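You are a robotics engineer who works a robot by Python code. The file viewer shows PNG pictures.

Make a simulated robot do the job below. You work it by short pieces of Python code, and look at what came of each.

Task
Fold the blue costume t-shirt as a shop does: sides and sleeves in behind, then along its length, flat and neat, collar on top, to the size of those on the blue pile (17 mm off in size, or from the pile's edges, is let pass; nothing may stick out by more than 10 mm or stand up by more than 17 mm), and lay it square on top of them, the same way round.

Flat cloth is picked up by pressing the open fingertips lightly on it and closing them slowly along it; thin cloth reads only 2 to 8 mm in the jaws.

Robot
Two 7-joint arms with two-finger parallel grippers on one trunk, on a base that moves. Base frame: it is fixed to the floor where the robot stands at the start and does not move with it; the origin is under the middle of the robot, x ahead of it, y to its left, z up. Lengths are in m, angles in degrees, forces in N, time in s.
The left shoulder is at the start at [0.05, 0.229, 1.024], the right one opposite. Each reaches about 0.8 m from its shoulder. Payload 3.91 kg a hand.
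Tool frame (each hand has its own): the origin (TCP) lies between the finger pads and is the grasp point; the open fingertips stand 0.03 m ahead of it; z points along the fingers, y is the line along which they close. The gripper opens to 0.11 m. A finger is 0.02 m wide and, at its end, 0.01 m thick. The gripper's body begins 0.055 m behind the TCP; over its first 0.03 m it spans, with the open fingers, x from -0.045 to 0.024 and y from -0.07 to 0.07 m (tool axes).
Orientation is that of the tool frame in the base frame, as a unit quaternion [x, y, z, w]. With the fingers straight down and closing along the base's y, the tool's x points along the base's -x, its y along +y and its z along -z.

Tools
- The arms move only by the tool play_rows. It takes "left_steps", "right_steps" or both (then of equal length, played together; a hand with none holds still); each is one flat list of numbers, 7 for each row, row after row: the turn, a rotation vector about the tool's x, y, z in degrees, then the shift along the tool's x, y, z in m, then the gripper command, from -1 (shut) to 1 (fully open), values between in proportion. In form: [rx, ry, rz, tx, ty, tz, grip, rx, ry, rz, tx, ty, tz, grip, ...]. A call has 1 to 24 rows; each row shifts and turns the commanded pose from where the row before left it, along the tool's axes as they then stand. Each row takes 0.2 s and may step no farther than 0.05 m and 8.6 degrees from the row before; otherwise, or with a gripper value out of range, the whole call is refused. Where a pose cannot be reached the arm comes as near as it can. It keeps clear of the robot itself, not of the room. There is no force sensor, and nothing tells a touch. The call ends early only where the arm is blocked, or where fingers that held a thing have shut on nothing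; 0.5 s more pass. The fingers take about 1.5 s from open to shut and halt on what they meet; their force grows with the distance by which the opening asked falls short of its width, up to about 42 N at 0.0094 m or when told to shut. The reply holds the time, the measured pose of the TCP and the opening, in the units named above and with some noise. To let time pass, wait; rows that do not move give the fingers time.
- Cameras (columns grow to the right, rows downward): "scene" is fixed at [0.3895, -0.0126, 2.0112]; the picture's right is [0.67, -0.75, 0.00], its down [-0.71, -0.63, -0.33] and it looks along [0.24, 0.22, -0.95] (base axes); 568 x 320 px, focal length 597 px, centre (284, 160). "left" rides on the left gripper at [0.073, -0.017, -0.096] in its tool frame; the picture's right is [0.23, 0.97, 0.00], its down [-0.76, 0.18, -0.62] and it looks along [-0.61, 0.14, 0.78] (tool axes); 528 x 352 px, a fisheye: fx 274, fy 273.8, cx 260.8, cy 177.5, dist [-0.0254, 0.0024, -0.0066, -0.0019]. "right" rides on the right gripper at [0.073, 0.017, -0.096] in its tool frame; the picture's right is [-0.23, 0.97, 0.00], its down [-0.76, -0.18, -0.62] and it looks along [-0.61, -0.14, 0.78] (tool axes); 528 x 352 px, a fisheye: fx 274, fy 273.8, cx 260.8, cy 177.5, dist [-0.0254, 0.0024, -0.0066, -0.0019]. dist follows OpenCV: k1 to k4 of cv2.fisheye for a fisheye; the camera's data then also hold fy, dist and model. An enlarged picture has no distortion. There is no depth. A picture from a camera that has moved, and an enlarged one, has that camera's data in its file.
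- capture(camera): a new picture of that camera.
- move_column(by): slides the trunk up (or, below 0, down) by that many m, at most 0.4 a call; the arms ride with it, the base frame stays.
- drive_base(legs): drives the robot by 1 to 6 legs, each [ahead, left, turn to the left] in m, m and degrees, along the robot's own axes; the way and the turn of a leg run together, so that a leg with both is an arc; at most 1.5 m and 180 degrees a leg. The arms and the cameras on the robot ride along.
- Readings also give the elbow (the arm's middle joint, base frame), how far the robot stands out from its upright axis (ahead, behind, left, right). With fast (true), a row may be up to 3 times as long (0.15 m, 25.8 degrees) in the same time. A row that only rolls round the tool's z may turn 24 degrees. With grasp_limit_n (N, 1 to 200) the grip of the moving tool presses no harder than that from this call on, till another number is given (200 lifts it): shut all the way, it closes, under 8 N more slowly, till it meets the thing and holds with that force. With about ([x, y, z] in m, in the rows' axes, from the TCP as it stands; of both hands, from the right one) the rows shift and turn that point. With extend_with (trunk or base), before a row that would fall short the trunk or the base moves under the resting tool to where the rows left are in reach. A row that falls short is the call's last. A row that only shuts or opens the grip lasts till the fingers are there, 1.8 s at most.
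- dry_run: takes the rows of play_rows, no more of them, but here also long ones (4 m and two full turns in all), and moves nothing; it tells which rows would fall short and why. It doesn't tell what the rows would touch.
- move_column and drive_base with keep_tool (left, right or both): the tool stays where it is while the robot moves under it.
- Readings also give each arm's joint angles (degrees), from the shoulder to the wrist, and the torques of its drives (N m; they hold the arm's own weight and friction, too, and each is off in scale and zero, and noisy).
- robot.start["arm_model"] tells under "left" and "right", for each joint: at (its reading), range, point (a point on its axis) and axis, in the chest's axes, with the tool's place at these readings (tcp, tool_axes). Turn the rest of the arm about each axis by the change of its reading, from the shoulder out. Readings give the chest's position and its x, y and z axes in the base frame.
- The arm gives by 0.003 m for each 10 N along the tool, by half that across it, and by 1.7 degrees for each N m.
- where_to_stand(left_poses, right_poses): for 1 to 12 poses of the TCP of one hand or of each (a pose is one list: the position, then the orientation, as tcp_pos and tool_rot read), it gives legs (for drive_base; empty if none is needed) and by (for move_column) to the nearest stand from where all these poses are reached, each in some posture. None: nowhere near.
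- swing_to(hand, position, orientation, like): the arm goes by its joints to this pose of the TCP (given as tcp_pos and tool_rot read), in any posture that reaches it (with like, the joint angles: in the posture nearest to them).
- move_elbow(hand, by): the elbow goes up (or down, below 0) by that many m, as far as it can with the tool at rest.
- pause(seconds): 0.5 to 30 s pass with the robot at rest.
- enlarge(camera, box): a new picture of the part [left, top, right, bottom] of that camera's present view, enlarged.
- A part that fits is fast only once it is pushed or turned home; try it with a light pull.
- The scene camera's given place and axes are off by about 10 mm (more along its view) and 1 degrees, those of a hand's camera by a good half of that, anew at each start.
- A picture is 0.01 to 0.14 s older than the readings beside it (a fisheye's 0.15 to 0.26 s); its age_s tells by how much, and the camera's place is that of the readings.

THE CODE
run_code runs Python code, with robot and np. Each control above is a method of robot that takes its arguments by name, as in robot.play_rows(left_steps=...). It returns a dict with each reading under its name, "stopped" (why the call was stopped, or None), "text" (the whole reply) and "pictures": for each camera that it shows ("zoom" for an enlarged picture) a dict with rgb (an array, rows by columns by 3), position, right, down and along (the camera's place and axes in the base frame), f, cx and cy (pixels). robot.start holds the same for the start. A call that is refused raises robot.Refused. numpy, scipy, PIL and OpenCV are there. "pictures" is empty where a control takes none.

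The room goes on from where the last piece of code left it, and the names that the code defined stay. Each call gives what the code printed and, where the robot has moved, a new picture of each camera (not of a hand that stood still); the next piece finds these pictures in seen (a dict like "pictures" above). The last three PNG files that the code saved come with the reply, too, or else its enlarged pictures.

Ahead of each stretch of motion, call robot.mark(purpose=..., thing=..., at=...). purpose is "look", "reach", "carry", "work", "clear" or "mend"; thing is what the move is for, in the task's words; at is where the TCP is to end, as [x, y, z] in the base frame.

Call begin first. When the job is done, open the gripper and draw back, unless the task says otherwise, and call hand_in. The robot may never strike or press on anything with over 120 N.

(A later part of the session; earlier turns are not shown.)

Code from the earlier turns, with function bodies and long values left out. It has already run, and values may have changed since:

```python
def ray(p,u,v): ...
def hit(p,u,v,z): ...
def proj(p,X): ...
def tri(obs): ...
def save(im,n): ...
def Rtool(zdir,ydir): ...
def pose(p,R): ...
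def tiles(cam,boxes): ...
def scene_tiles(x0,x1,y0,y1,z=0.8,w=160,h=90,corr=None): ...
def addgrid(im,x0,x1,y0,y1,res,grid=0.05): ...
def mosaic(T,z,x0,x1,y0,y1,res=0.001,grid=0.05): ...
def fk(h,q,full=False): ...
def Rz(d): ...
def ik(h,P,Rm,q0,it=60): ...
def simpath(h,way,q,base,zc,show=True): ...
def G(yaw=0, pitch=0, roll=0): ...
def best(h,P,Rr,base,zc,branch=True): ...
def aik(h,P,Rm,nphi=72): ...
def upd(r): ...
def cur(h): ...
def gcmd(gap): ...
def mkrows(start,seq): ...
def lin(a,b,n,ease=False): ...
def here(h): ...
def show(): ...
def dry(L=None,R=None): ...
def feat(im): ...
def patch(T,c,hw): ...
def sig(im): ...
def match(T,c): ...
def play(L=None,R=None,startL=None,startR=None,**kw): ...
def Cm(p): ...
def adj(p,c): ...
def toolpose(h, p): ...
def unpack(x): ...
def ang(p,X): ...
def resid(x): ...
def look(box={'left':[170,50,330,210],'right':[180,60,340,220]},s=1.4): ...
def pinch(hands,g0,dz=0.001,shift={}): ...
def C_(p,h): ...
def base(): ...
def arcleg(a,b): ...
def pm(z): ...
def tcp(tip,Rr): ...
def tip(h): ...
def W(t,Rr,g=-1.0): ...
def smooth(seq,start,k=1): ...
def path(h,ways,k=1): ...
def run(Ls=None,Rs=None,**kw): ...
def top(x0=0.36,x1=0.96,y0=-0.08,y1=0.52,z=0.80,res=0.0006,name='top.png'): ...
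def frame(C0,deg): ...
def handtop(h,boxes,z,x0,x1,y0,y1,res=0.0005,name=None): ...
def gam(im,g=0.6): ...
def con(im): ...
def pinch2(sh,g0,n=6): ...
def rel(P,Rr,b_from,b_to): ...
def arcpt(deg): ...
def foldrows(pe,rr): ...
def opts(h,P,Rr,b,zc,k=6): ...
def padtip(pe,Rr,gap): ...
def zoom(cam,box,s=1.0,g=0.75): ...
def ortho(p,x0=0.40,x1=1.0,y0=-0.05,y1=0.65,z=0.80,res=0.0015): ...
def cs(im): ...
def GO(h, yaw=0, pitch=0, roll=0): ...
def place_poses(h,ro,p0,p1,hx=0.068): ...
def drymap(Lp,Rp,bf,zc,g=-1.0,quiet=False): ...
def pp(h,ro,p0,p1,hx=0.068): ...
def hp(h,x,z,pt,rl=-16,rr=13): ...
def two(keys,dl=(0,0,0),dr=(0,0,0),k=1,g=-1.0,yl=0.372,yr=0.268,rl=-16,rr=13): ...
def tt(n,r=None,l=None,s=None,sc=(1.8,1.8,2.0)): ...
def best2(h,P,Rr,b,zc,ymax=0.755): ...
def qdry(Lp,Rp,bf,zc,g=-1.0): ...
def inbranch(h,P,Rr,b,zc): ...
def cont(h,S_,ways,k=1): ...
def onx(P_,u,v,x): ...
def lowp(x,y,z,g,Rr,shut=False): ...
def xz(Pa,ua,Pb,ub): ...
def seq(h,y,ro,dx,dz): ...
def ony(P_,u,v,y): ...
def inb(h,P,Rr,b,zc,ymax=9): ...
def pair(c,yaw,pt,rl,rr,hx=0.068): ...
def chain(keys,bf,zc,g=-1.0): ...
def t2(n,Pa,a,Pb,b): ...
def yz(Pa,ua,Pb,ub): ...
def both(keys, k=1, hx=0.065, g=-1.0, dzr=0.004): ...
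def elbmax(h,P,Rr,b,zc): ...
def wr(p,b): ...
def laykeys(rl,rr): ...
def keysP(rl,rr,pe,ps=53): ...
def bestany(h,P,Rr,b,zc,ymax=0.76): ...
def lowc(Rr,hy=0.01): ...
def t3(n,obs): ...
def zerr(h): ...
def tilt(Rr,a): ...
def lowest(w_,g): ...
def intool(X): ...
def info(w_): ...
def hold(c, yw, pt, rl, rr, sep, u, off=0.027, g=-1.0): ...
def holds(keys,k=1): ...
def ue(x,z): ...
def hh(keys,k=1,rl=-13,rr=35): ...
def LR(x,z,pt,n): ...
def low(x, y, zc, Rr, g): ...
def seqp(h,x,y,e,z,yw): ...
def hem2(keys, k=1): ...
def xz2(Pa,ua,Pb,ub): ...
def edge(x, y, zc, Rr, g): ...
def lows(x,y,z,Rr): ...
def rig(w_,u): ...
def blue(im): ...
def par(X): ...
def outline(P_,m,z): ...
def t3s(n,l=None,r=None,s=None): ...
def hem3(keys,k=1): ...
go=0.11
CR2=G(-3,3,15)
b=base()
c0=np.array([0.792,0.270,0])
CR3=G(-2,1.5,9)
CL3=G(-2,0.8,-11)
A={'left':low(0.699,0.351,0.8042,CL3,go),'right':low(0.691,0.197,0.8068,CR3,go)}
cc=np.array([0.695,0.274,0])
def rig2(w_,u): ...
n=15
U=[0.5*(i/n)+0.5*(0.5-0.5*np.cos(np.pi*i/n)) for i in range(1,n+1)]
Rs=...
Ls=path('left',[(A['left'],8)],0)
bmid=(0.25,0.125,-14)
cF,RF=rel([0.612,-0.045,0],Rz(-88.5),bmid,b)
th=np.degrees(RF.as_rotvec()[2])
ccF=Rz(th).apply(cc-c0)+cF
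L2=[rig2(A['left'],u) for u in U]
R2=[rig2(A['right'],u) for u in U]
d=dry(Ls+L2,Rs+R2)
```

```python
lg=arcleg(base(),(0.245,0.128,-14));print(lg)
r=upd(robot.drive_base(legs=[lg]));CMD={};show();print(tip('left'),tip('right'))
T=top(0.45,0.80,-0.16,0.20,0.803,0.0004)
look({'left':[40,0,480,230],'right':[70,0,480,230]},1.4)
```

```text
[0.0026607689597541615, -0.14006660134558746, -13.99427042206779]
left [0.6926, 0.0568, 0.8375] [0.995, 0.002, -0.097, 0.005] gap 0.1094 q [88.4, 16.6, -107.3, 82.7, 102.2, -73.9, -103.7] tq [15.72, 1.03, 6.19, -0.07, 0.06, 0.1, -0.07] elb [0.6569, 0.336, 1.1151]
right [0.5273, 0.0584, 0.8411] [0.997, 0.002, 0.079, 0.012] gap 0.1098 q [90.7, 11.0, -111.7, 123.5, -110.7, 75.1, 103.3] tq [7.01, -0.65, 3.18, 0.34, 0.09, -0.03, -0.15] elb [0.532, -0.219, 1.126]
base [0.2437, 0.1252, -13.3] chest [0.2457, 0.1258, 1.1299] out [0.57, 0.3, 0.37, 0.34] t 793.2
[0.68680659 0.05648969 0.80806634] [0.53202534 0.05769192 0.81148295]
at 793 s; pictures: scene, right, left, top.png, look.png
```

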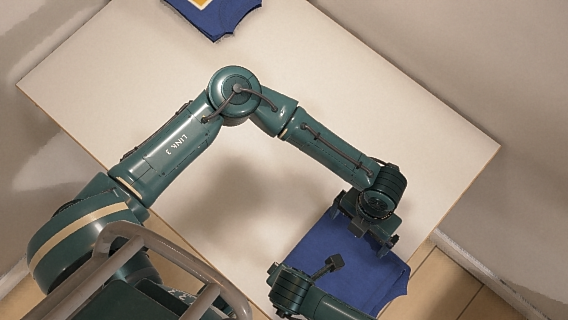

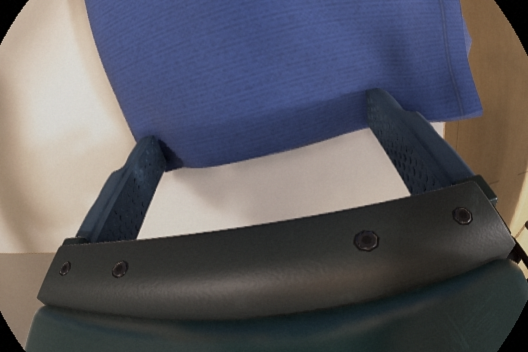

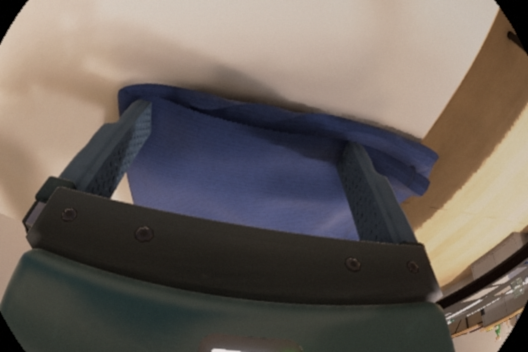

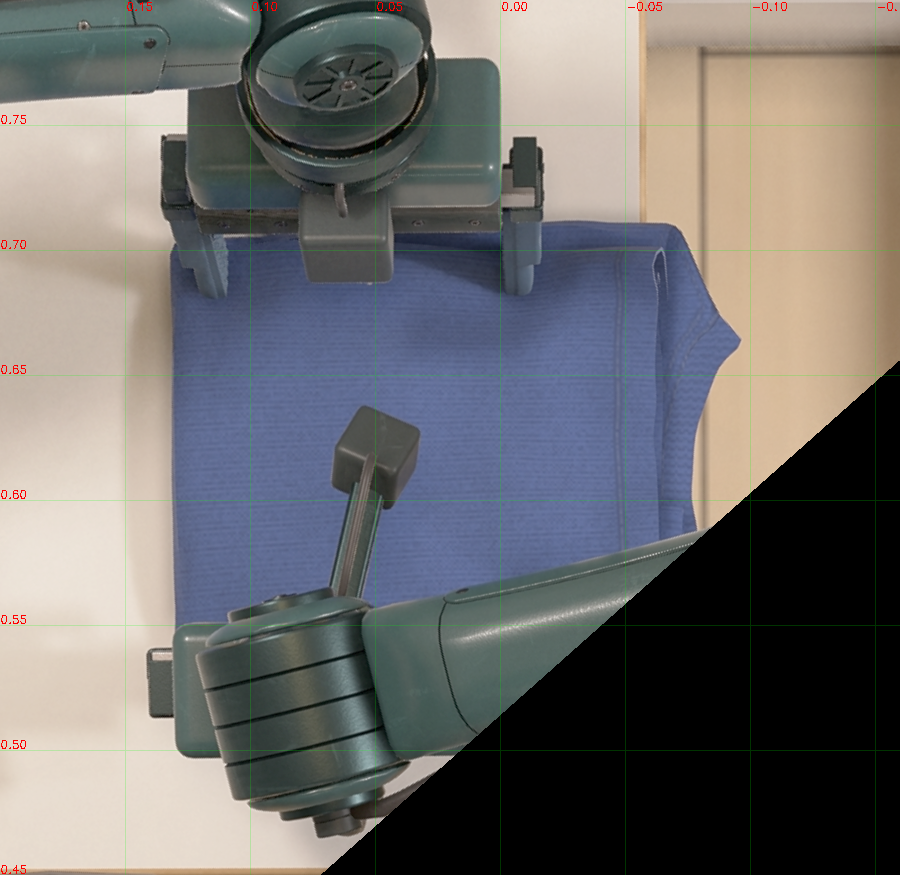

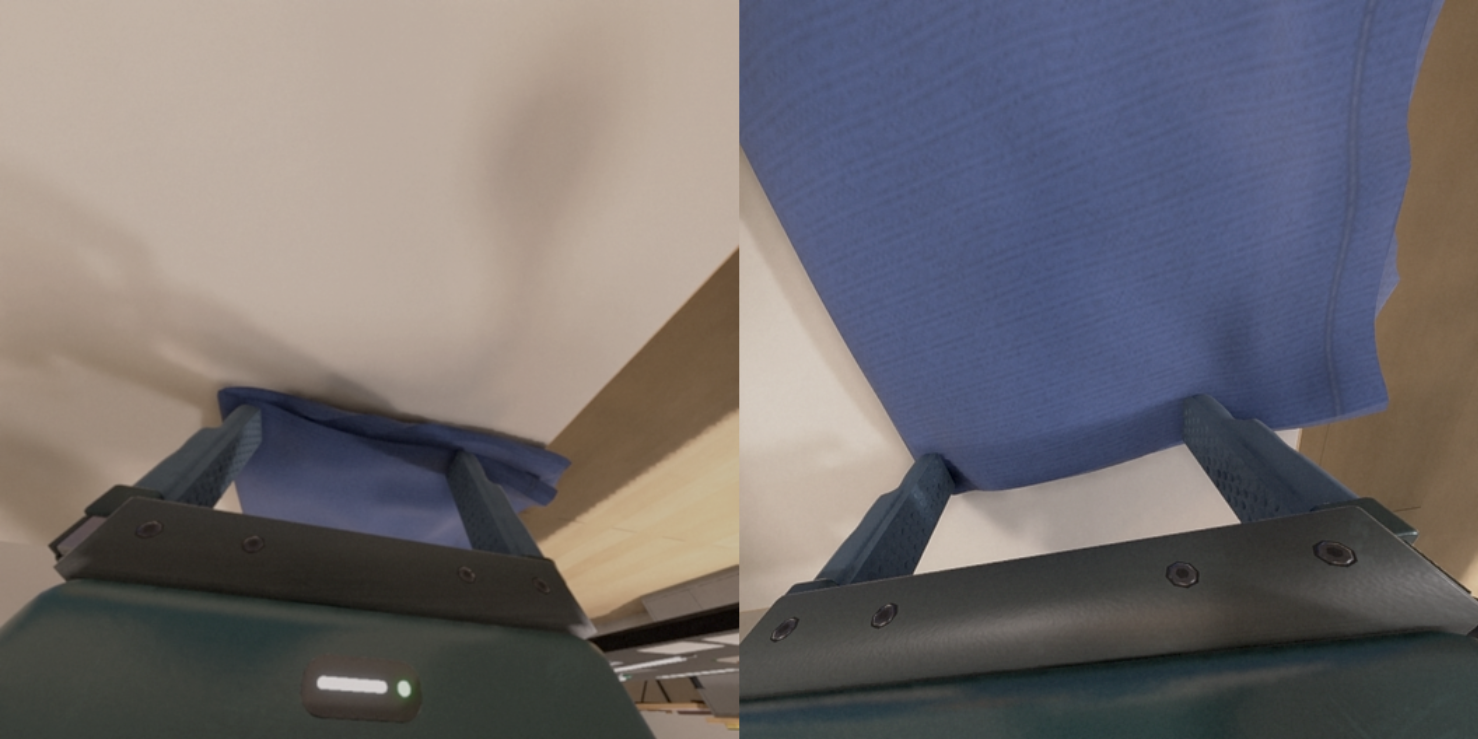

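```python
pl,rl_=cur('left');pr,rr_=cur('right');tl,tr=tip('left'),tip('right')
Ls=path('left',[(W(tl+[0,-0.021,-0.0012],rl_,1.0),4)],0);Rs=path('right',[(W(tr+[0,-0.021,-0.0012],rr_,1.0),4)],0)
Lu=cont('left',Ls,[(W(tl+[0,-0.021,0.028],rl_,1.0),2),(W(tl+[0.005,-0.018,0.085],G(-86,-10,-16),0.5),3)])[4:]
Ru=cont('right',Rs,[(W(tr+[0,-0.021,0.028],rr_,1.0),2),(W(tr+[0.02,-0.018,0.085],G(-86,-10,3),0.5),3)])[4:]
d=dry(Ls+Lu,Rs+Ru)
if 'every row' in d['text']:
    r=run(Ls,Rs)
    robot.mark(purpose='reach',thing='blue costume t-shirt (overhanging shoulders)',at=[0.69,-0.15,0.84])
    r=run(Lu,Ru)
    r=upd(robot.drive_base(legs=[arcleg(base(),(0.245,-0.10,-30))]));CMD={};show();print(tip('left'),tip('right'))
    T=top(0.45,0.80,-0.16,0.20,0.803,0.0004)
    look({'left':[0,0,330,260],'right':[0,0,330,260]},1.4)
```

```text
every row is in reach
left at [0.6923 0.0355 0.8376] err mm [-0.3 -0.3  1.3] deg [ 0.1  0.  -0. ] gap 0.1098 tq [16.08, 0.05, 6.75, -0.28, 0.13, 0.34, -0.03]
right at [0.5272 0.0377 0.8407] err mm [-0.1  0.3  0.8] deg [0.1 0.  0.1] gap 0.1098 tq [6.69, 0.43, 2.26, 0.53, 0.19, 0.14, -0.25]
left at [0.7002 0.0338 0.9221] err mm [-0.2 -0.3  0.6] deg [-0.3  0.1 -0. ] gap 0.0821 tq [17.9, 0.74, 6.58, -0.58, 0.23, -0.26, -0.03]
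right at [0.5506 0.0353 0.9256] err mm [-0.2  0.9 -0.4] deg [-0.2  0.  -0.1] gap 0.0825 tq [6.94, -0.03, 3.34, -0.48, -0.05, -0.21, -0.13]
left [0.6538, -0.3176, 0.9221] [0.982, -0.095, -0.13, -0.098] gap 0.0821 q [95.2, 7.1, -103.9, 69.0, 113.4, -92.5, -102.0] tq [18.26, 0.89, 6.66, -0.42, 0.25, -0.15, -0.01] elb [0.6788, -0.064, 1.1529]
right [0.5102, -0.2741, 0.9251] [0.99, -0.11, 0.036, -0.082] gap 0.0825 q [96.3, 26.4, -99.5, 124.3, -90.5, 71.1, 80.8] tq [6.58, 0.23, 3.96, -0.44, 0.04, -0.14, -0.19] elb [0.3622, -0.5711, 1.1569]
base [0.2438, -0.1029, -29.6] chest [0.2438, -0.101, 1.1292] out [0.59, 0.3, 0.32, 0.41] t 799.0
[ 0.64669796 -0.31108388  0.89369047] [ 0.51287901 -0.26946782  0.89558109]
at 799 s; pictures: scene, right, left, top.png, look.png
```

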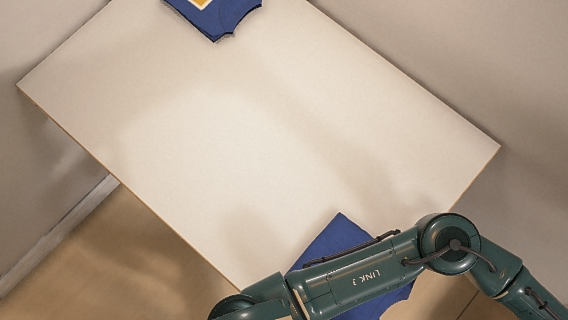

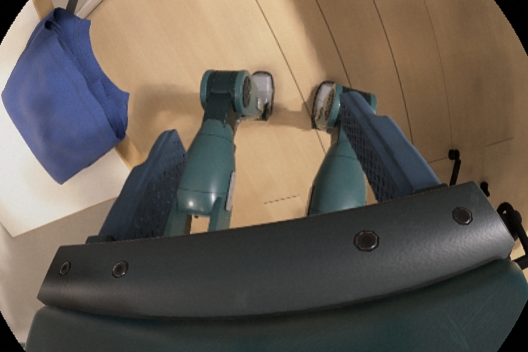

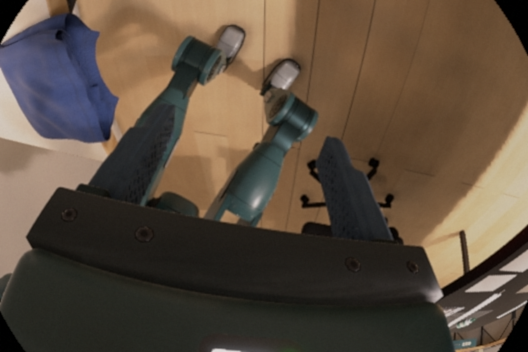

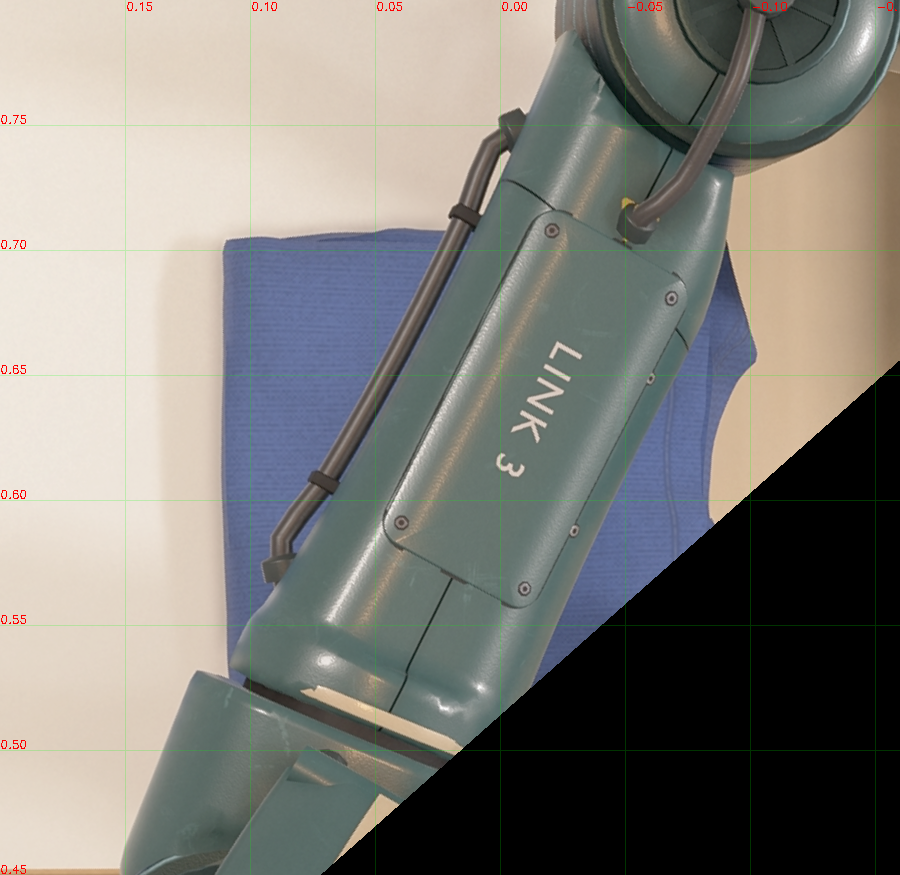

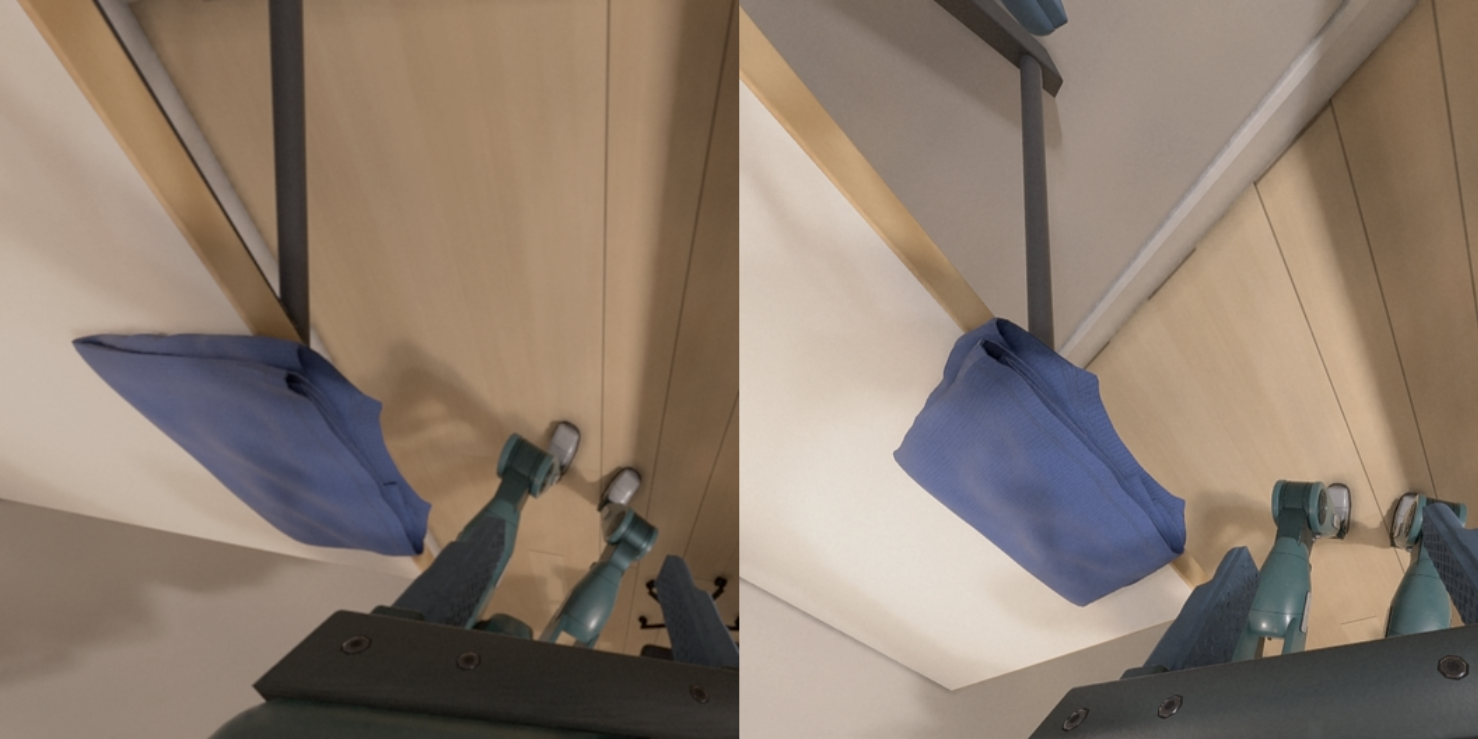

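```python
g66=gcmd(0.07);SL=G(-90,-60,-20);SR=G(-90,-60,0)
Ls=path('left',[(W([0.678,-0.19,0.855],G(-95,-36,-19),gcmd(0.075)),4),(W([0.682,-0.135,0.822],SL,g66),4)],1)
Rs=path('right',[(W([0.543,-0.18,0.858],G(-95,-36,1),gcmd(0.075)),4),(W([0.548,-0.135,0.824],SR,g66),4)],1)
d=dry(Ls,Rs)
if 'every row' in d['text']:
    robot.mark(purpose='reach',thing='blue costume t-shirt (overhanging shoulders)',at=[0.692,-0.16,0.836])
    r=run(Ls,Rs);show()
    p2,i2=zoom('left',[40,30,320,260],1.8,0.5);save(i2,'z2.png')
    p1,i1=zoom('right',[40,0,320,260],1.8,0.5);save(i1,'z1.png')
    T=top(0.45,0.80,-0.16,0.20,0.803,0.0004)
    P1=C_(p1,'right');P2=C_(p2,'left')
```

```text
every row is in reach
left at [ 0.6921 -0.1599  0.8362] err mm [-0.2 -0.5  0.1] deg [ 0.3 -0.1  0.2] gap 0.0695 tq [19.02, 0.38, 3.83, -1.23, 0.07, -1.07, 0.0]
right at [ 0.5474 -0.1615  0.8392] err mm [-0.6 -0.5  0.2] deg [ 0.1  0.1 -0.4] gap 0.0695 tq [7.42, -1.09, 3.21, 2.87, 0.69, -0.43, -0.1]
left [0.6921, -0.1599, 0.8362] [0.851, 0.089, -0.15, -0.494] gap 0.0695 q [86.4, 1.7, -134.7, 52.4, 123.4, -115.5, -96.3] tq [19.02, 0.38, 3.83, -1.23, 0.07, -1.07, 0.0] elb [0.666, -0.085, 1.096]
right [0.5474, -0.1615, 0.8392] [0.866, -0.003, 0.001, -0.501] gap 0.0695 q [57.5, 23.2, -88.3, 100.5, -68.9, 45.7, 24.3] tq [7.42, -1.09, 3.21, 2.87, 0.69, -0.43, -0.1] elb [0.3369, -0.5381, 0.9727]
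base [0.2438, -0.1032, -29.6] chest [0.2438, -0.1019, 1.1294] out [0.61, 0.3, 0.3, 0.39] t 801.2
at 801 s; pictures: scene, right, left, z2.png, z1.png, top.png
```

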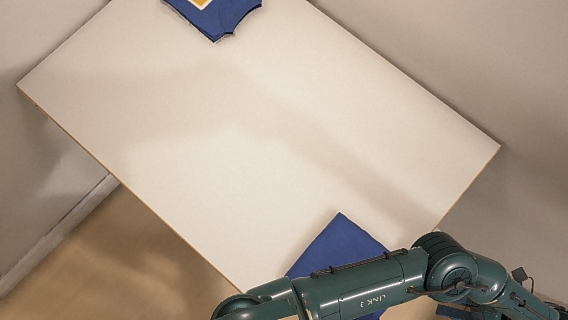

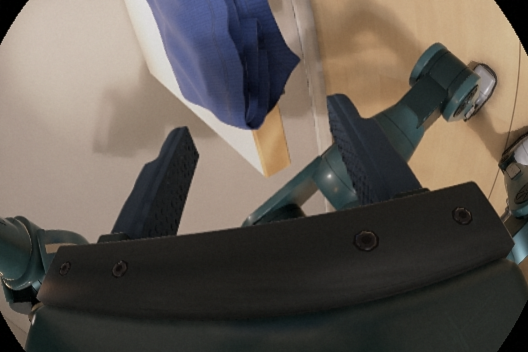

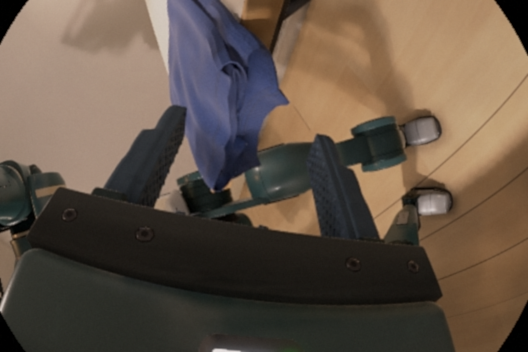

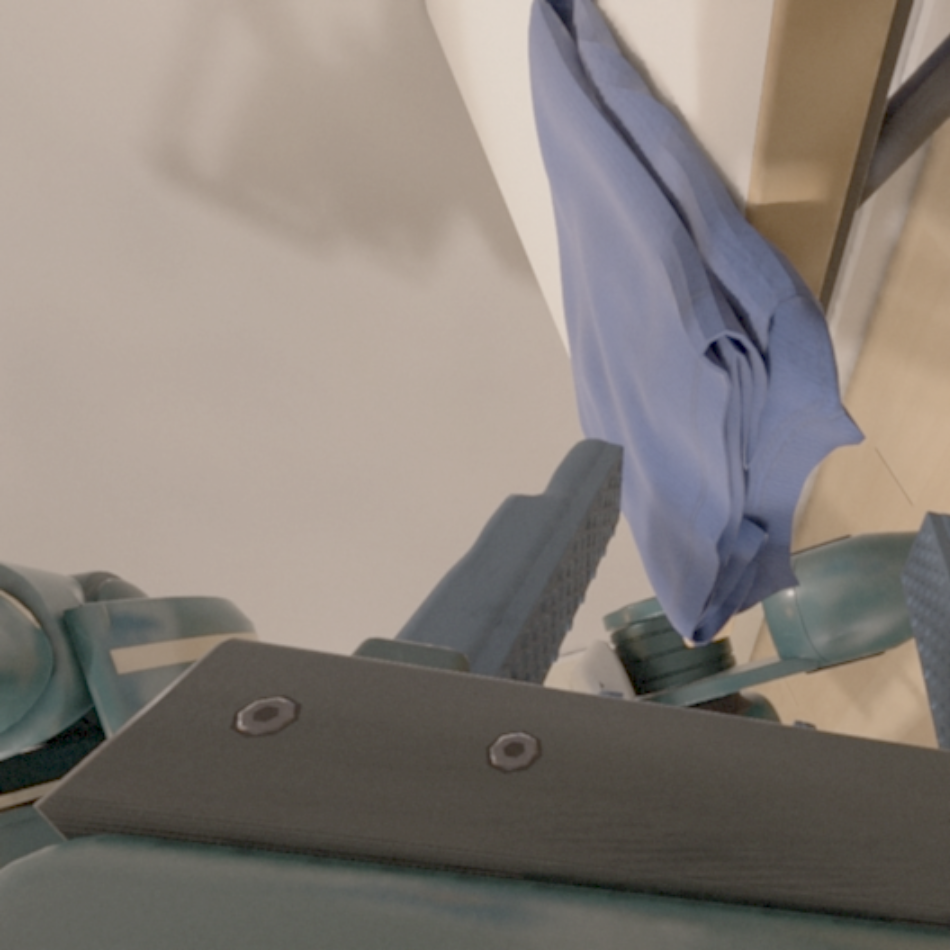

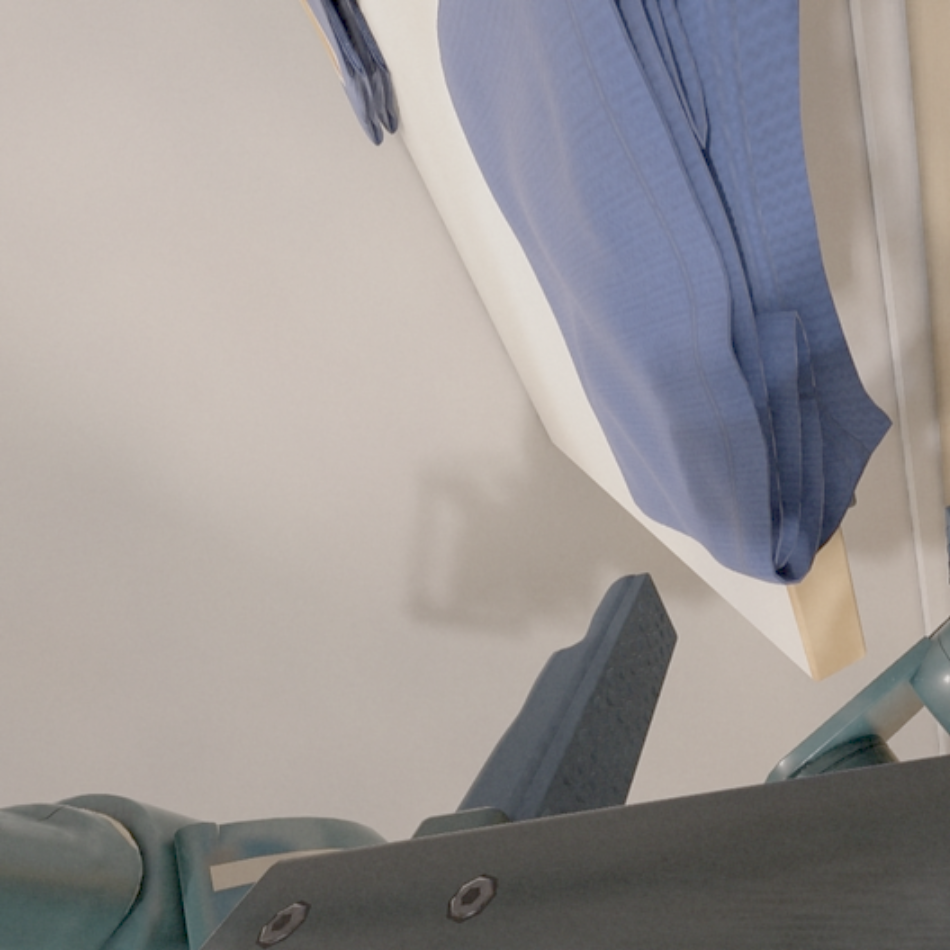

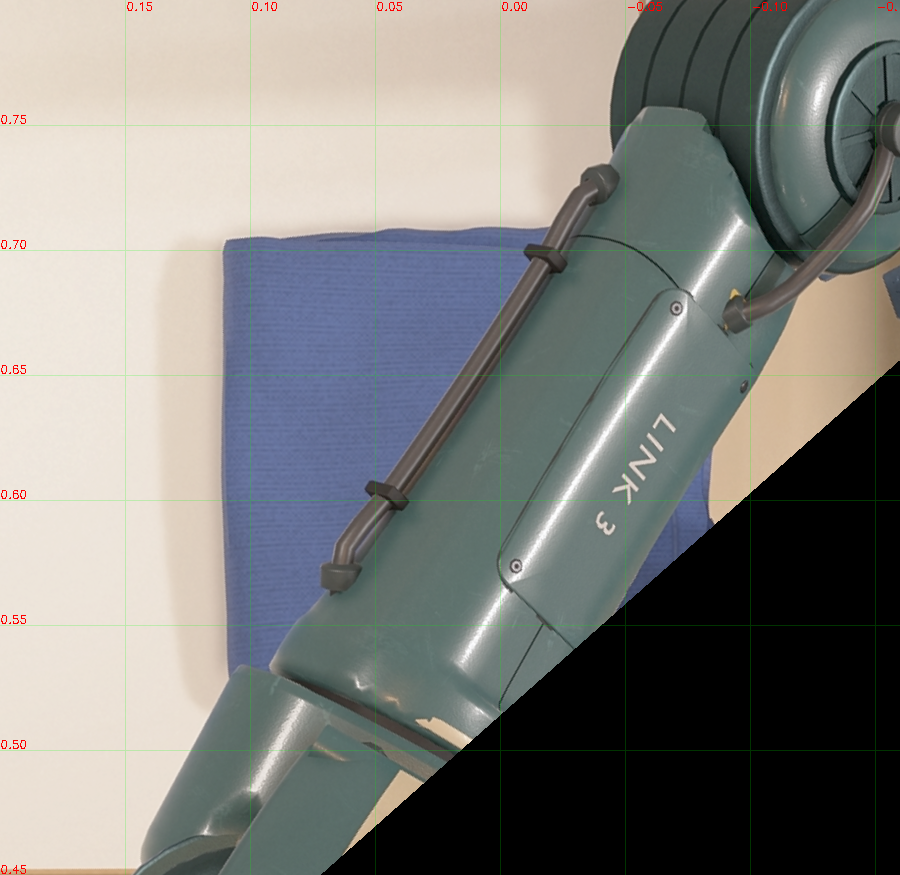

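```python
t3('tipR',[(P2,(797,585),1.8),(P1,(891,425),1.8)])
t3('hemR',[(P2,(700,643),1.8),(P1,(790,584),1.8)])
print('tipL',onx(P2,863/1.8,437/1.8,0.664),'shL',onx(P2,808/1.8,296/1.8,0.710),'mid',onx(P2,838/1.8,390/1.8,0.68),'hemL',onx(P2,715/1.8,345/1.8,0.70))
print('tipR',onx(P1,891/1.8,425/1.8,0.560),'shR',onx(P1,815/1.8,565/1.8,0.522))
print('edge L',hit(P2,750/1.8,200/1.8,0.7965),hit(P2,772/1.8,5/1.8,0.7965),' R',hit(P1,793/1.8,600/1.8,0.7965),hit(P1,817/1.8,680/1.8,0.7965))
print('under L',ony(P2,830/1.8,270/1.8,-0.057),'R',ony(P1,850/1.8,570/1.8,-0.057))
p3,i3=zoom('right',[100,0,170,50],1.8,0.5);save(i3,'z3.png')
```

```text
tipR [ 0.5574 -0.0923  0.7637] [array([1.7, 0.3]), array([-2.5,  0.9])]
hemR [ 0.5203 -0.0891  0.8089] [array([ 0.4, -0. ]), array([-0.6,  0.2])]
tipL [ 0.664  -0.1026  0.7721] shL [ 0.71   -0.0971  0.8009] mid [ 0.68   -0.0976  0.7836] hemL [ 0.7    -0.0982  0.8238]
tipR [ 0.56   -0.1007  0.7678] shR [ 0.522  -0.0879  0.7972]
edge L [ 0.70716775 -0.05159758  0.7965    ] [ 0.74637842 -0.04925583  0.7965    ]  R [ 0.49507647 -0.05656683  0.7965    ] [ 0.45261944 -0.05840605  0.7965    ]
under L [ 0.6893 -0.057   0.7688] R [ 0.496  -0.057   0.7677]
at 801 s; pictures: z3.png
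```

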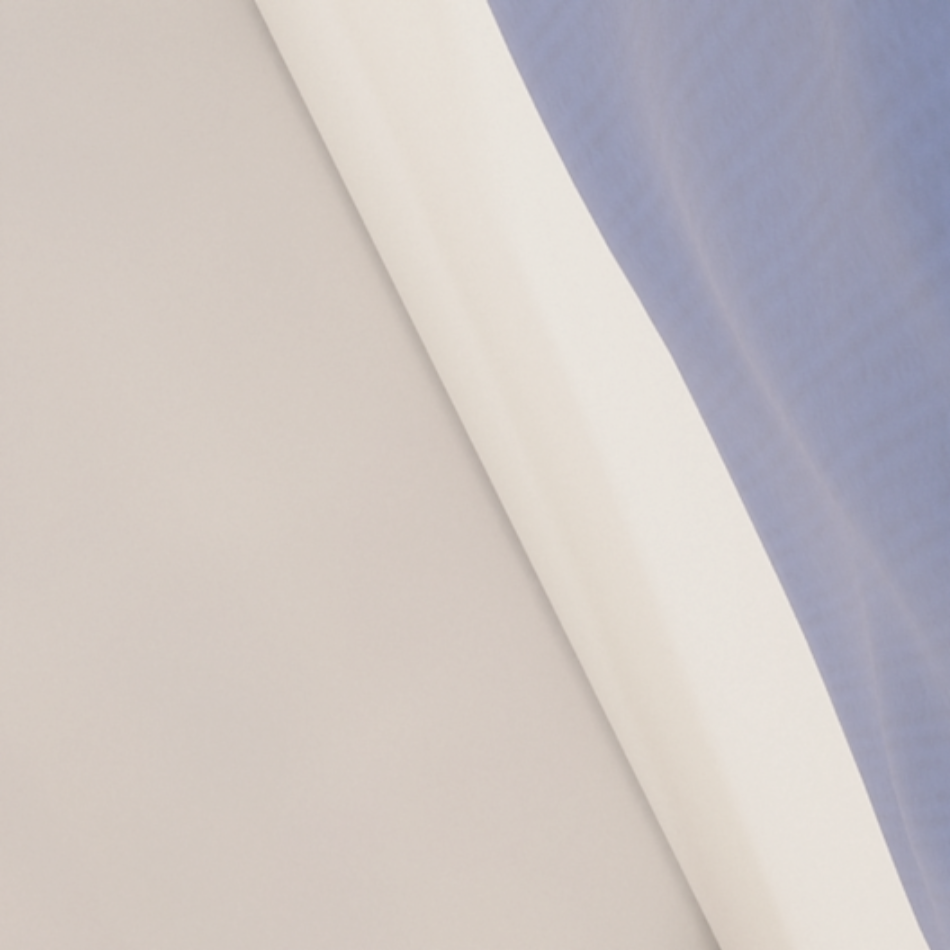

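```python
import itertools
for bs in [(0.285,0.385,25),(0.28,0.385,22),(0.284,0.385,27)]:
  for zc in (1.10,1.14):
    for h,x,ros in (('left',0.843,(-20,-28,-35)),('right',0.984,(-5,-11,-18))):
        for ro in ros:
            s=[]
            for y,z,pt in ((0.785,1.02,55),(0.77,1.005,55),(0.70,0.975,55),(0.64,0.91,55),(0.605,0.857,55),(0.55,0.862,55)):
                Rr=G(91.5,pt,ro);s.append(inb(h,tcp([x,y,z],Rr),Rr,bs,zc,0.765)[0])
            print(bs,zc,h,ro,s)
```

```text
(0.285, 0.385, 25) 1.1 left -20 [26, 24, 18, 10, 2, -10]
(0.285, 0.385, 25) 1.1 left -28 [28, 30, 22, 15, 9, 0]
(0.285, 0.385, 25) 1.1 left -35 [17, 22, 27, 19, 15, 5]
(0.285, 0.385, 25) 1.1 right -5 [-99, -99, -99, -50, 10, 13]
(0.285, 0.385, 25) 1.1 right -11 [-99, -99, -99, 27, 21, 23]
(0.285, 0.385, 25) 1.1 right -18 [-99, -99, 32, 43, 36, 36]
(0.285, 0.385, 25) 1.14 left -20 [26, 25, 17, 9, 0, -50]
(0.285, 0.385, 25) 1.14 left -28 [27, 30, 22, 15, 8, -2]
(0.285, 0.385, 25) 1.14 left -35 [16, 21, 26, 20, 13, 4]
(0.285, 0.385, 25) 1.14 right -5 [-99, -99, -99, -50, -50, 6]
(0.285, 0.385, 25) 1.14 right -11 [-99, -99, -99, 20, 13, 16]
(0.285, 0.385, 25) 1.14 right -18 [-99, -99, 31, 37, 29, 29]
(0.28, 0.385, 22) 1.1 left -20 [27, 26, 20, 13, 6, -5]
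(0.28, 0.385, 22) 1.1 left -28 [25, 29, 25, 17, 13, 3]
(0.28, 0.385, 22) 1.1 left -35 [14, 20, 29, 21, 17, 9]
(0.28, 0.385, 22) 1.1 right -5 [-99, -99, -99, -99, -99, 8]
(0.28, 0.385, 22) 1.1 right -11 [-99, -99, -99, 18, 14, 17]
(0.28, 0.385, 22) 1.1 right -18 [-99, -99, -50, 35, 30, 31]
(0.28, 0.385, 22) 1.14 left -20 [27, 27, 20, 12, 4, -8]
(0.28, 0.385, 22) 1.14 left -28 [24, 30, 24, 17, 12, 2]
(0.28, 0.385, 22) 1.14 left -35 [13, 19, 28, 21, 17, 8]
(0.28, 0.385, 22) 1.14 right -5 [-99, -99, -99, -99, -99, -50]
(0.28, 0.385, 22) 1.14 right -11 [-99, -99, -99, -50, -50, 11]
(0.28, 0.385, 22) 1.14 right -18 [-99, -99, -50, 29, 21, 23]
(0.284, 0.385, 27) 1.1 left -20 [24, 22, 15, 6, -2, -50]
(0.284, 0.385, 27) 1.1 left -28 [29, 28, 21, 13, 6, -4]
(0.284, 0.385, 27) 1.1 left -35 [23, 24, 25, 18, 12, 3]
(0.284, 0.385, 27) 1.1 right -5 [-99, -99, -99, 17, 13, 14]
(0.284, 0.385, 27) 1.1 right -11 [-99, -99, -50, 29, 23, 24]
(0.284, 0.385, 27) 1.1 right -18 [-99, -99, 37, 45, 39, 37]
(0.284, 0.385, 27) 1.14 left -20 [24, 23, 15, 5, -5, -99]
(0.284, 0.385, 27) 1.14 left -28 [29, 28, 21, 12, 5, -6]
(0.284, 0.385, 27) 1.14 left -35 [22, 23, 25, 17, 10, 1]
(0.284, 0.385, 27) 1.14 right -5 [-99, -99, -99, 11, 4, 8]
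(0.284, 0.385, 27) 1.14 right -11 [-99, -99, -50, 23, 16, 17]
(0.284, 0.385, 27) 1.14 right -18 [-99, -99, 36, 40, 31, 30]
at 801 s; pictures: none, as the robot has not moved
```

```python
def ymaxR(x,z,pt,ro,bs,zc=1.13):
    for y in np.arange(0.81,0.68,-0.005):
        Rr=G(91.5,pt,ro)
        if inb('right',tcp([x,y,z],Rr),Rr,bs,zc)[0]>3: return round(y,3)
for bs in [(0.285,0.385,25),(0.284,0.385,27)]:
  for x in (0.983,0.973):
    for pt in (55,70,80):
        print(bs,x,pt,[(ro,ymaxR(x,1.0,pt,ro,bs)) for ro in (-11,-18,-25,-32)])
b=base()
for bs in (b,(0.27,-0.13,-30),(0.27,-0.15,-35)):
  for h,x,ros in (('left',0.684,(-20,-25,-30)),('right',0.545,(0,-10,-15,-20))):
    for ro in ros:
        s=[]
        for y,z,pt,g in ((-0.12,0.768,-60,0.1),(-0.064,0.748,-60,0.1),(-0.064,0.803,-60,0.008),(-0.04,0.888,-37,0),(-0.01,1.0,-15,0)):
            w_=lowp(x,y,z,g,G(-90,pt,ro));s.append(inb(h,w_[0],w_[1],bs,1.13)[0])
        print(np.round(bs,2),h,ro,s)
```

```text
(0.285, 0.385, 25) 0.983 55 [(-11, np.float64(0.685)), (-18, np.float64(0.72)), (-25, np.float64(0.745)), (-32, np.float64(0.76))]
(0.285, 0.385, 25) 0.983 70 [(-11, np.float64(0.705)), (-18, np.float64(0.74)), (-25, np.float64(0.765)), (-32, np.float64(0.78))]
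(0.285, 0.385, 25) 0.983 80 [(-11, None), (-18, np.float64(0.725)), (-25, np.float64(0.765)), (-32, None)]
(0.285, 0.385, 25) 0.973 55 [(-11, np.float64(0.7)), (-18, np.float64(0.735)), (-25, np.float64(0.755)), (-32, np.float64(0.77))]
(0.285, 0.385, 25) 0.973 70 [(-11, np.float64(0.72)), (-18, np.float64(0.755)), (-25, np.float64(0.775)), (-32, np.float64(0.79))]
(0.285, 0.385, 25) 0.973 80 [(-11, None), (-18, np.float64(0.735)), (-25, np.float64(0.775)), (-32, None)]
(0.284, 0.385, 27) 0.983 55 [(-11, np.float64(0.7)), (-18, np.float64(0.73)), (-25, np.float64(0.755)), (-32, np.float64(0.775))]
(0.284, 0.385, 27) 0.983 70 [(-11, np.float64(0.72)), (-18, np.float64(0.75)), (-25, np.float64(0.775)), (-32, np.float64(0.79))]
(0.284, 0.385, 27) 0.983 80 [(-11, None), (-18, np.float64(0.735)), (-25, np.float64(0.775)), (-32, None)]
(0.284, 0.385, 27) 0.973 55 [(-11, np.float64(0.715)), (-18, np.float64(0.745)), (-25, np.float64(0.77)), (-32, np.float64(0.785))]
(0.284, 0.385, 27) 0.973 70 [(-11, np.float64(0.735)), (-18, np.float64(0.765)), (-25, np.float64(0.785)), (-32, np.float64(0.8))]
(0.284, 0.385, 27) 0.973 80 [(-11, None), (-18, np.float64(0.745)), (-25, np.float64(0.79)), (-32, np.float64(0.695))]
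[  0.24  -0.1  -29.69] left -20 [6, 8, 8, 15, 14]
[  0.24  -0.1  -29.69] left -25 [5, 7, 7, 14, 13]
[  0.24  -0.1  -29.69] left -30 [3, 6, 5, 13, 13]
[  0.24  -0.1  -29.69] right 0 [41, 32, 36, 23, 4]
[  0.24  -0.1  -29.69] right -10 [35, 27, 31, 20, 2]
[  0.24  -0.1  -29.69] right -15 [32, 24, 28, 18, 0]
[  0.24  -0.1  -29.69] right -20 [29, 21, 25, 15, -2]
[  0.27  -0.13 -30.  ] left -20 [9, 10, 10, 16, 12]
[  0.27  -0.13 -30.  ] left -25 [9, 9, 10, 15, 12]
[  0.27  -0.13 -30.  ] left -30 [8, 9, 9, 14, 12]
[  0.27  -0.13 -30.  ] right 0 [39, 30, 34, 19, 0]
[  0.27  -0.13 -30.  ] right -10 [34, 26, 30, 16, -2]
[  0.27  -0.13 -30.  ] right -15 [32, 23, 27, 15, -3]
[  0.27  -0.13 -30.  ] right -20 [29, 20, 24, 13, -5]
[  0.27  -0.15 -35.  ] left -20 [10, 12, 10, 14, 4]
[  0.27  -0.15 -35.  ] left -25 [10, 12, 10, 13, 3]
[  0.27  -0.15 -35.  ] left -30 [9, 12, 9, 13, 3]
[  0.27  -0.15 -35.  ] right 0 [31, 23, 26, 11, -7]
[  0.27  -0.15 -35.  ] right -10 [26, 18, 22, 8, -10]
[  0.27  -0.15 -35.  ] right -15 [23, 15, 19, 6, -12]
[  0.27  -0.15 -35.  ] right -20 [20, 12, 15, 4, -14]
at 801 s; pictures: none, as the robot has not moved
```

```python
SL=G(-90,-60,-25);SR=G(-90,-60,-15);xl,xr=0.680,0.552
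Ls=path('left',[(lowp(0.697,-0.128,0.768,0.10,SL),3),(lowp(0.693,-0.105,0.755,0.10,SL),2),(lowp(xl,-0.065,0.755,0.10,SL),3)],0)
Rs=path('right',[(lowp(0.562,-0.132,0.762,0.10,SR),3),(lowp(0.560,-0.108,0.741,0.11,SR),2),(lowp(xr,-0.064,0.741,0.11,SR),3)],0)
Ls=cont('left',Ls,[(lowp(xl,-0.0655,0.762,0.093,SL),2),(lowp(xl,-0.066,0.770,0.085,SL),2),(lowp(xl,-0.067,0.782,0.07,SL),2)],0)
Rs=cont('right',Rs,[(lowp(xr,-0.065,0.750,0.104,SR),2),(lowp(xr,-0.072,0.762,0.092,SR),2),(lowp(xr,-0.076,0.782,0.07,SR),2)],0)
d=dry(Ls,Rs)
if 'every row' in d['text']:
    robot.mark(purpose='reach',thing='blue costume t-shirt (overhanging shoulders)',at=[0.69,-0.087,0.82])
    r=run(Ls,Rs);show()
    p2,i2=zoom('left',[150,60,370,260],1.8,0.5);save(i2,'z2.png')
    p1,i1=zoom('right',[150,20,390,240],1.8,0.5);save(i1,'z1.png')
```

```text
every row is in reach
left at [ 0.6925 -0.0734  0.8263] err mm [-0.2 -0.4  0.4] deg [ 0.  -0.2  0.2] gap 0.0699 tq [18.22, 0.85, 4.38, -0.72, 0.16, -1.01, 0.0]
right at [ 0.5602 -0.0842  0.8272] err mm [ 0.4 -0.6  0.4] deg [ 0.1  0.1 -0.1] gap 0.0703 tq [7.14, -3.88, 3.47, 2.22, 1.05, -0.16, -0.26]
left [0.6925, -0.0734, 0.8263] [0.846, 0.111, -0.187, -0.488] gap 0.0699 q [90.4, 16.3, -137.6, 70.5, 123.4, -108.1, -93.1] tq [18.22, 0.85, 4.38, -0.72, 0.16, -1.01, 0.0] elb [0.6991, -0.0132, 1.1151]
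right [0.5602, -0.0842, 0.8272] [0.858, 0.064, -0.113, -0.497] gap 0.0703 q [57.6, 3.9, -89.2, 81.0, -61.7, 59.2, 19.0] tq [7.14, -3.88, 3.47, 2.22, 1.05, -0.16, -0.26] elb [0.4012, -0.456, 0.9609]
base [0.2438, -0.1032, -29.6] chest [0.2439, -0.1016, 1.1278] out [0.58, 0.3, 0.38, 0.3] t 804.5
at 805 s; pictures: scene, right, left, z2.png, z1.png
```

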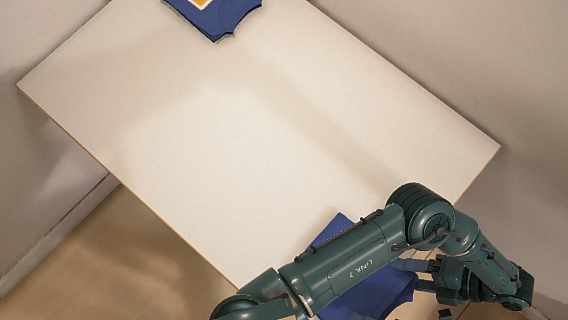

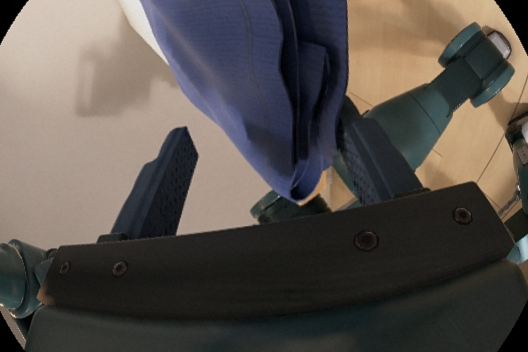

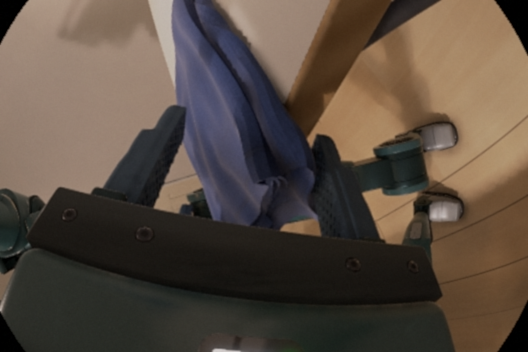

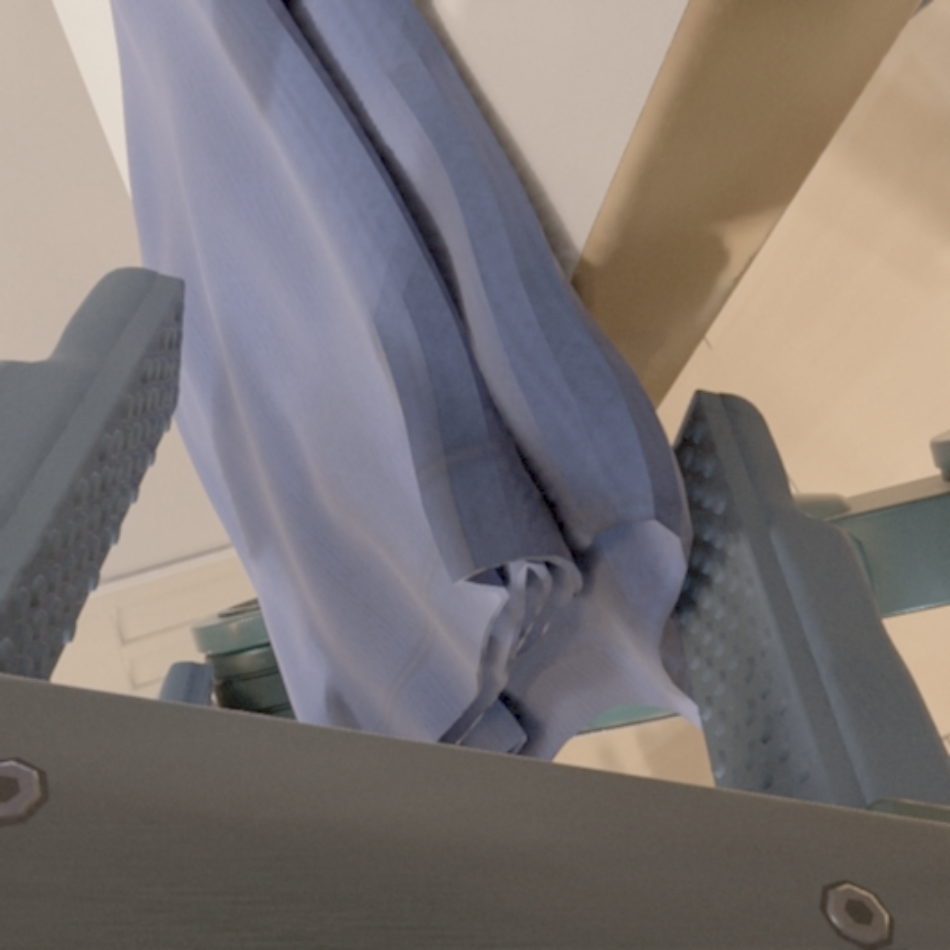

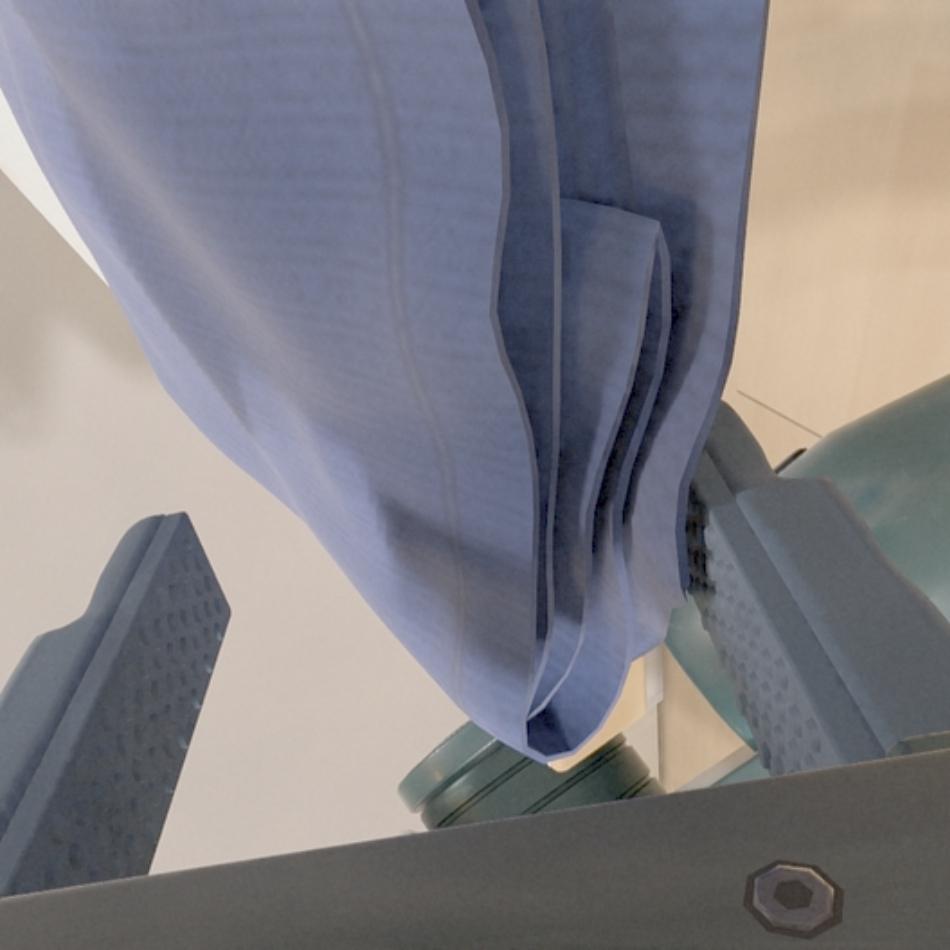

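```python
p1,i1=zoom('right',[270,100,380,210],1.8,0.4);save(i1,'z1.png');P1=C_(p1,'right')
r_=cur('right')[1];t_=tip('right')
for dx in (-0.01,0.01):
    for dz in (0,-0.02,-0.04):
        print(dx,dz,(proj(P1,t_+r_.apply([dx,0.035,dz]))*1.8).round())
```

```text
-0.01 0 [469. 287.]
-0.01 -0.02 [540. 459.]
-0.01 -0.04 [633. 684.]
0.01 0 [445. -16.]
0.01 -0.02 [521. 131.]
0.01 -0.04 [623. 329.]
at 805 s; pictures: z1.png
```

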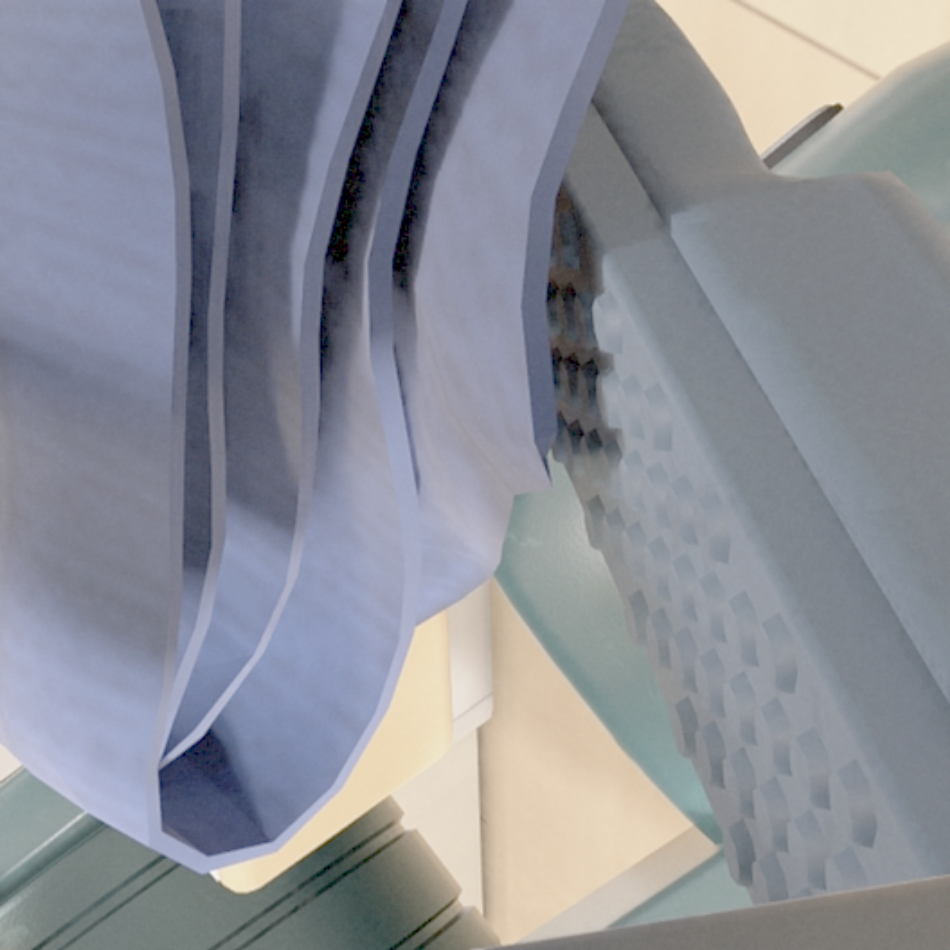

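```python
Lc=path('left',[(lowp(xl,-0.067,0.795,0.048,SL),2),(lowp(xl,-0.066,0.801,0.02,SL),3),(lowp(xl,-0.0655,0.803,0.008,SL,True),1),(lowp(xl,-0.0655,0.803,0.008,SL,True),1)],0)
Rc=path('right',[(lowp(xr,-0.074,0.798,0.048,SR),2),(lowp(xr,-0.071,0.805,0.02,SR),3),(lowp(xr,-0.070,0.807,0.008,SR,True),1),(lowp(xr,-0.070,0.807,0.008,SR,True),1)],0)
d=dry(Lc,Rc)
if 'every row' in d['text']:
    r=run(Lc,Rc);print(tip('left'),tip('right'))
    p2,i2=zoom('left',[150,40,350,240],1.8,0.5);save(i2,'z2.png')
    p1,i1=zoom('right',[150,20,370,240],1.8,0.5);save(i1,'z1.png')
    T=top(0.45,0.80,-0.16,0.20,0.803,0.0004)
```

```text
every row is in reach
left at [ 0.6926 -0.0873  0.8217] err mm [-0.1 -0.3  1.6] deg [0.3 0.2 0.1] gap 0.0061 tq [16.3, -0.06, 3.89, -1.35, 0.15, -0.29, -0.02]
right at [ 0.5599 -0.0935  0.8253] err mm [ 0.1 -0.4  0.3] deg [ 0.3  0.  -0. ] gap 0.0057 tq [6.6, -3.66, 3.24, 1.97, 0.78, 0.04, -0.2]
[ 0.67982493 -0.06372336  0.80824863] [ 0.55214305 -0.06831962  0.81095504]
at 806 s; pictures: scene, right, left, z2.png, z1.png, top.png
```

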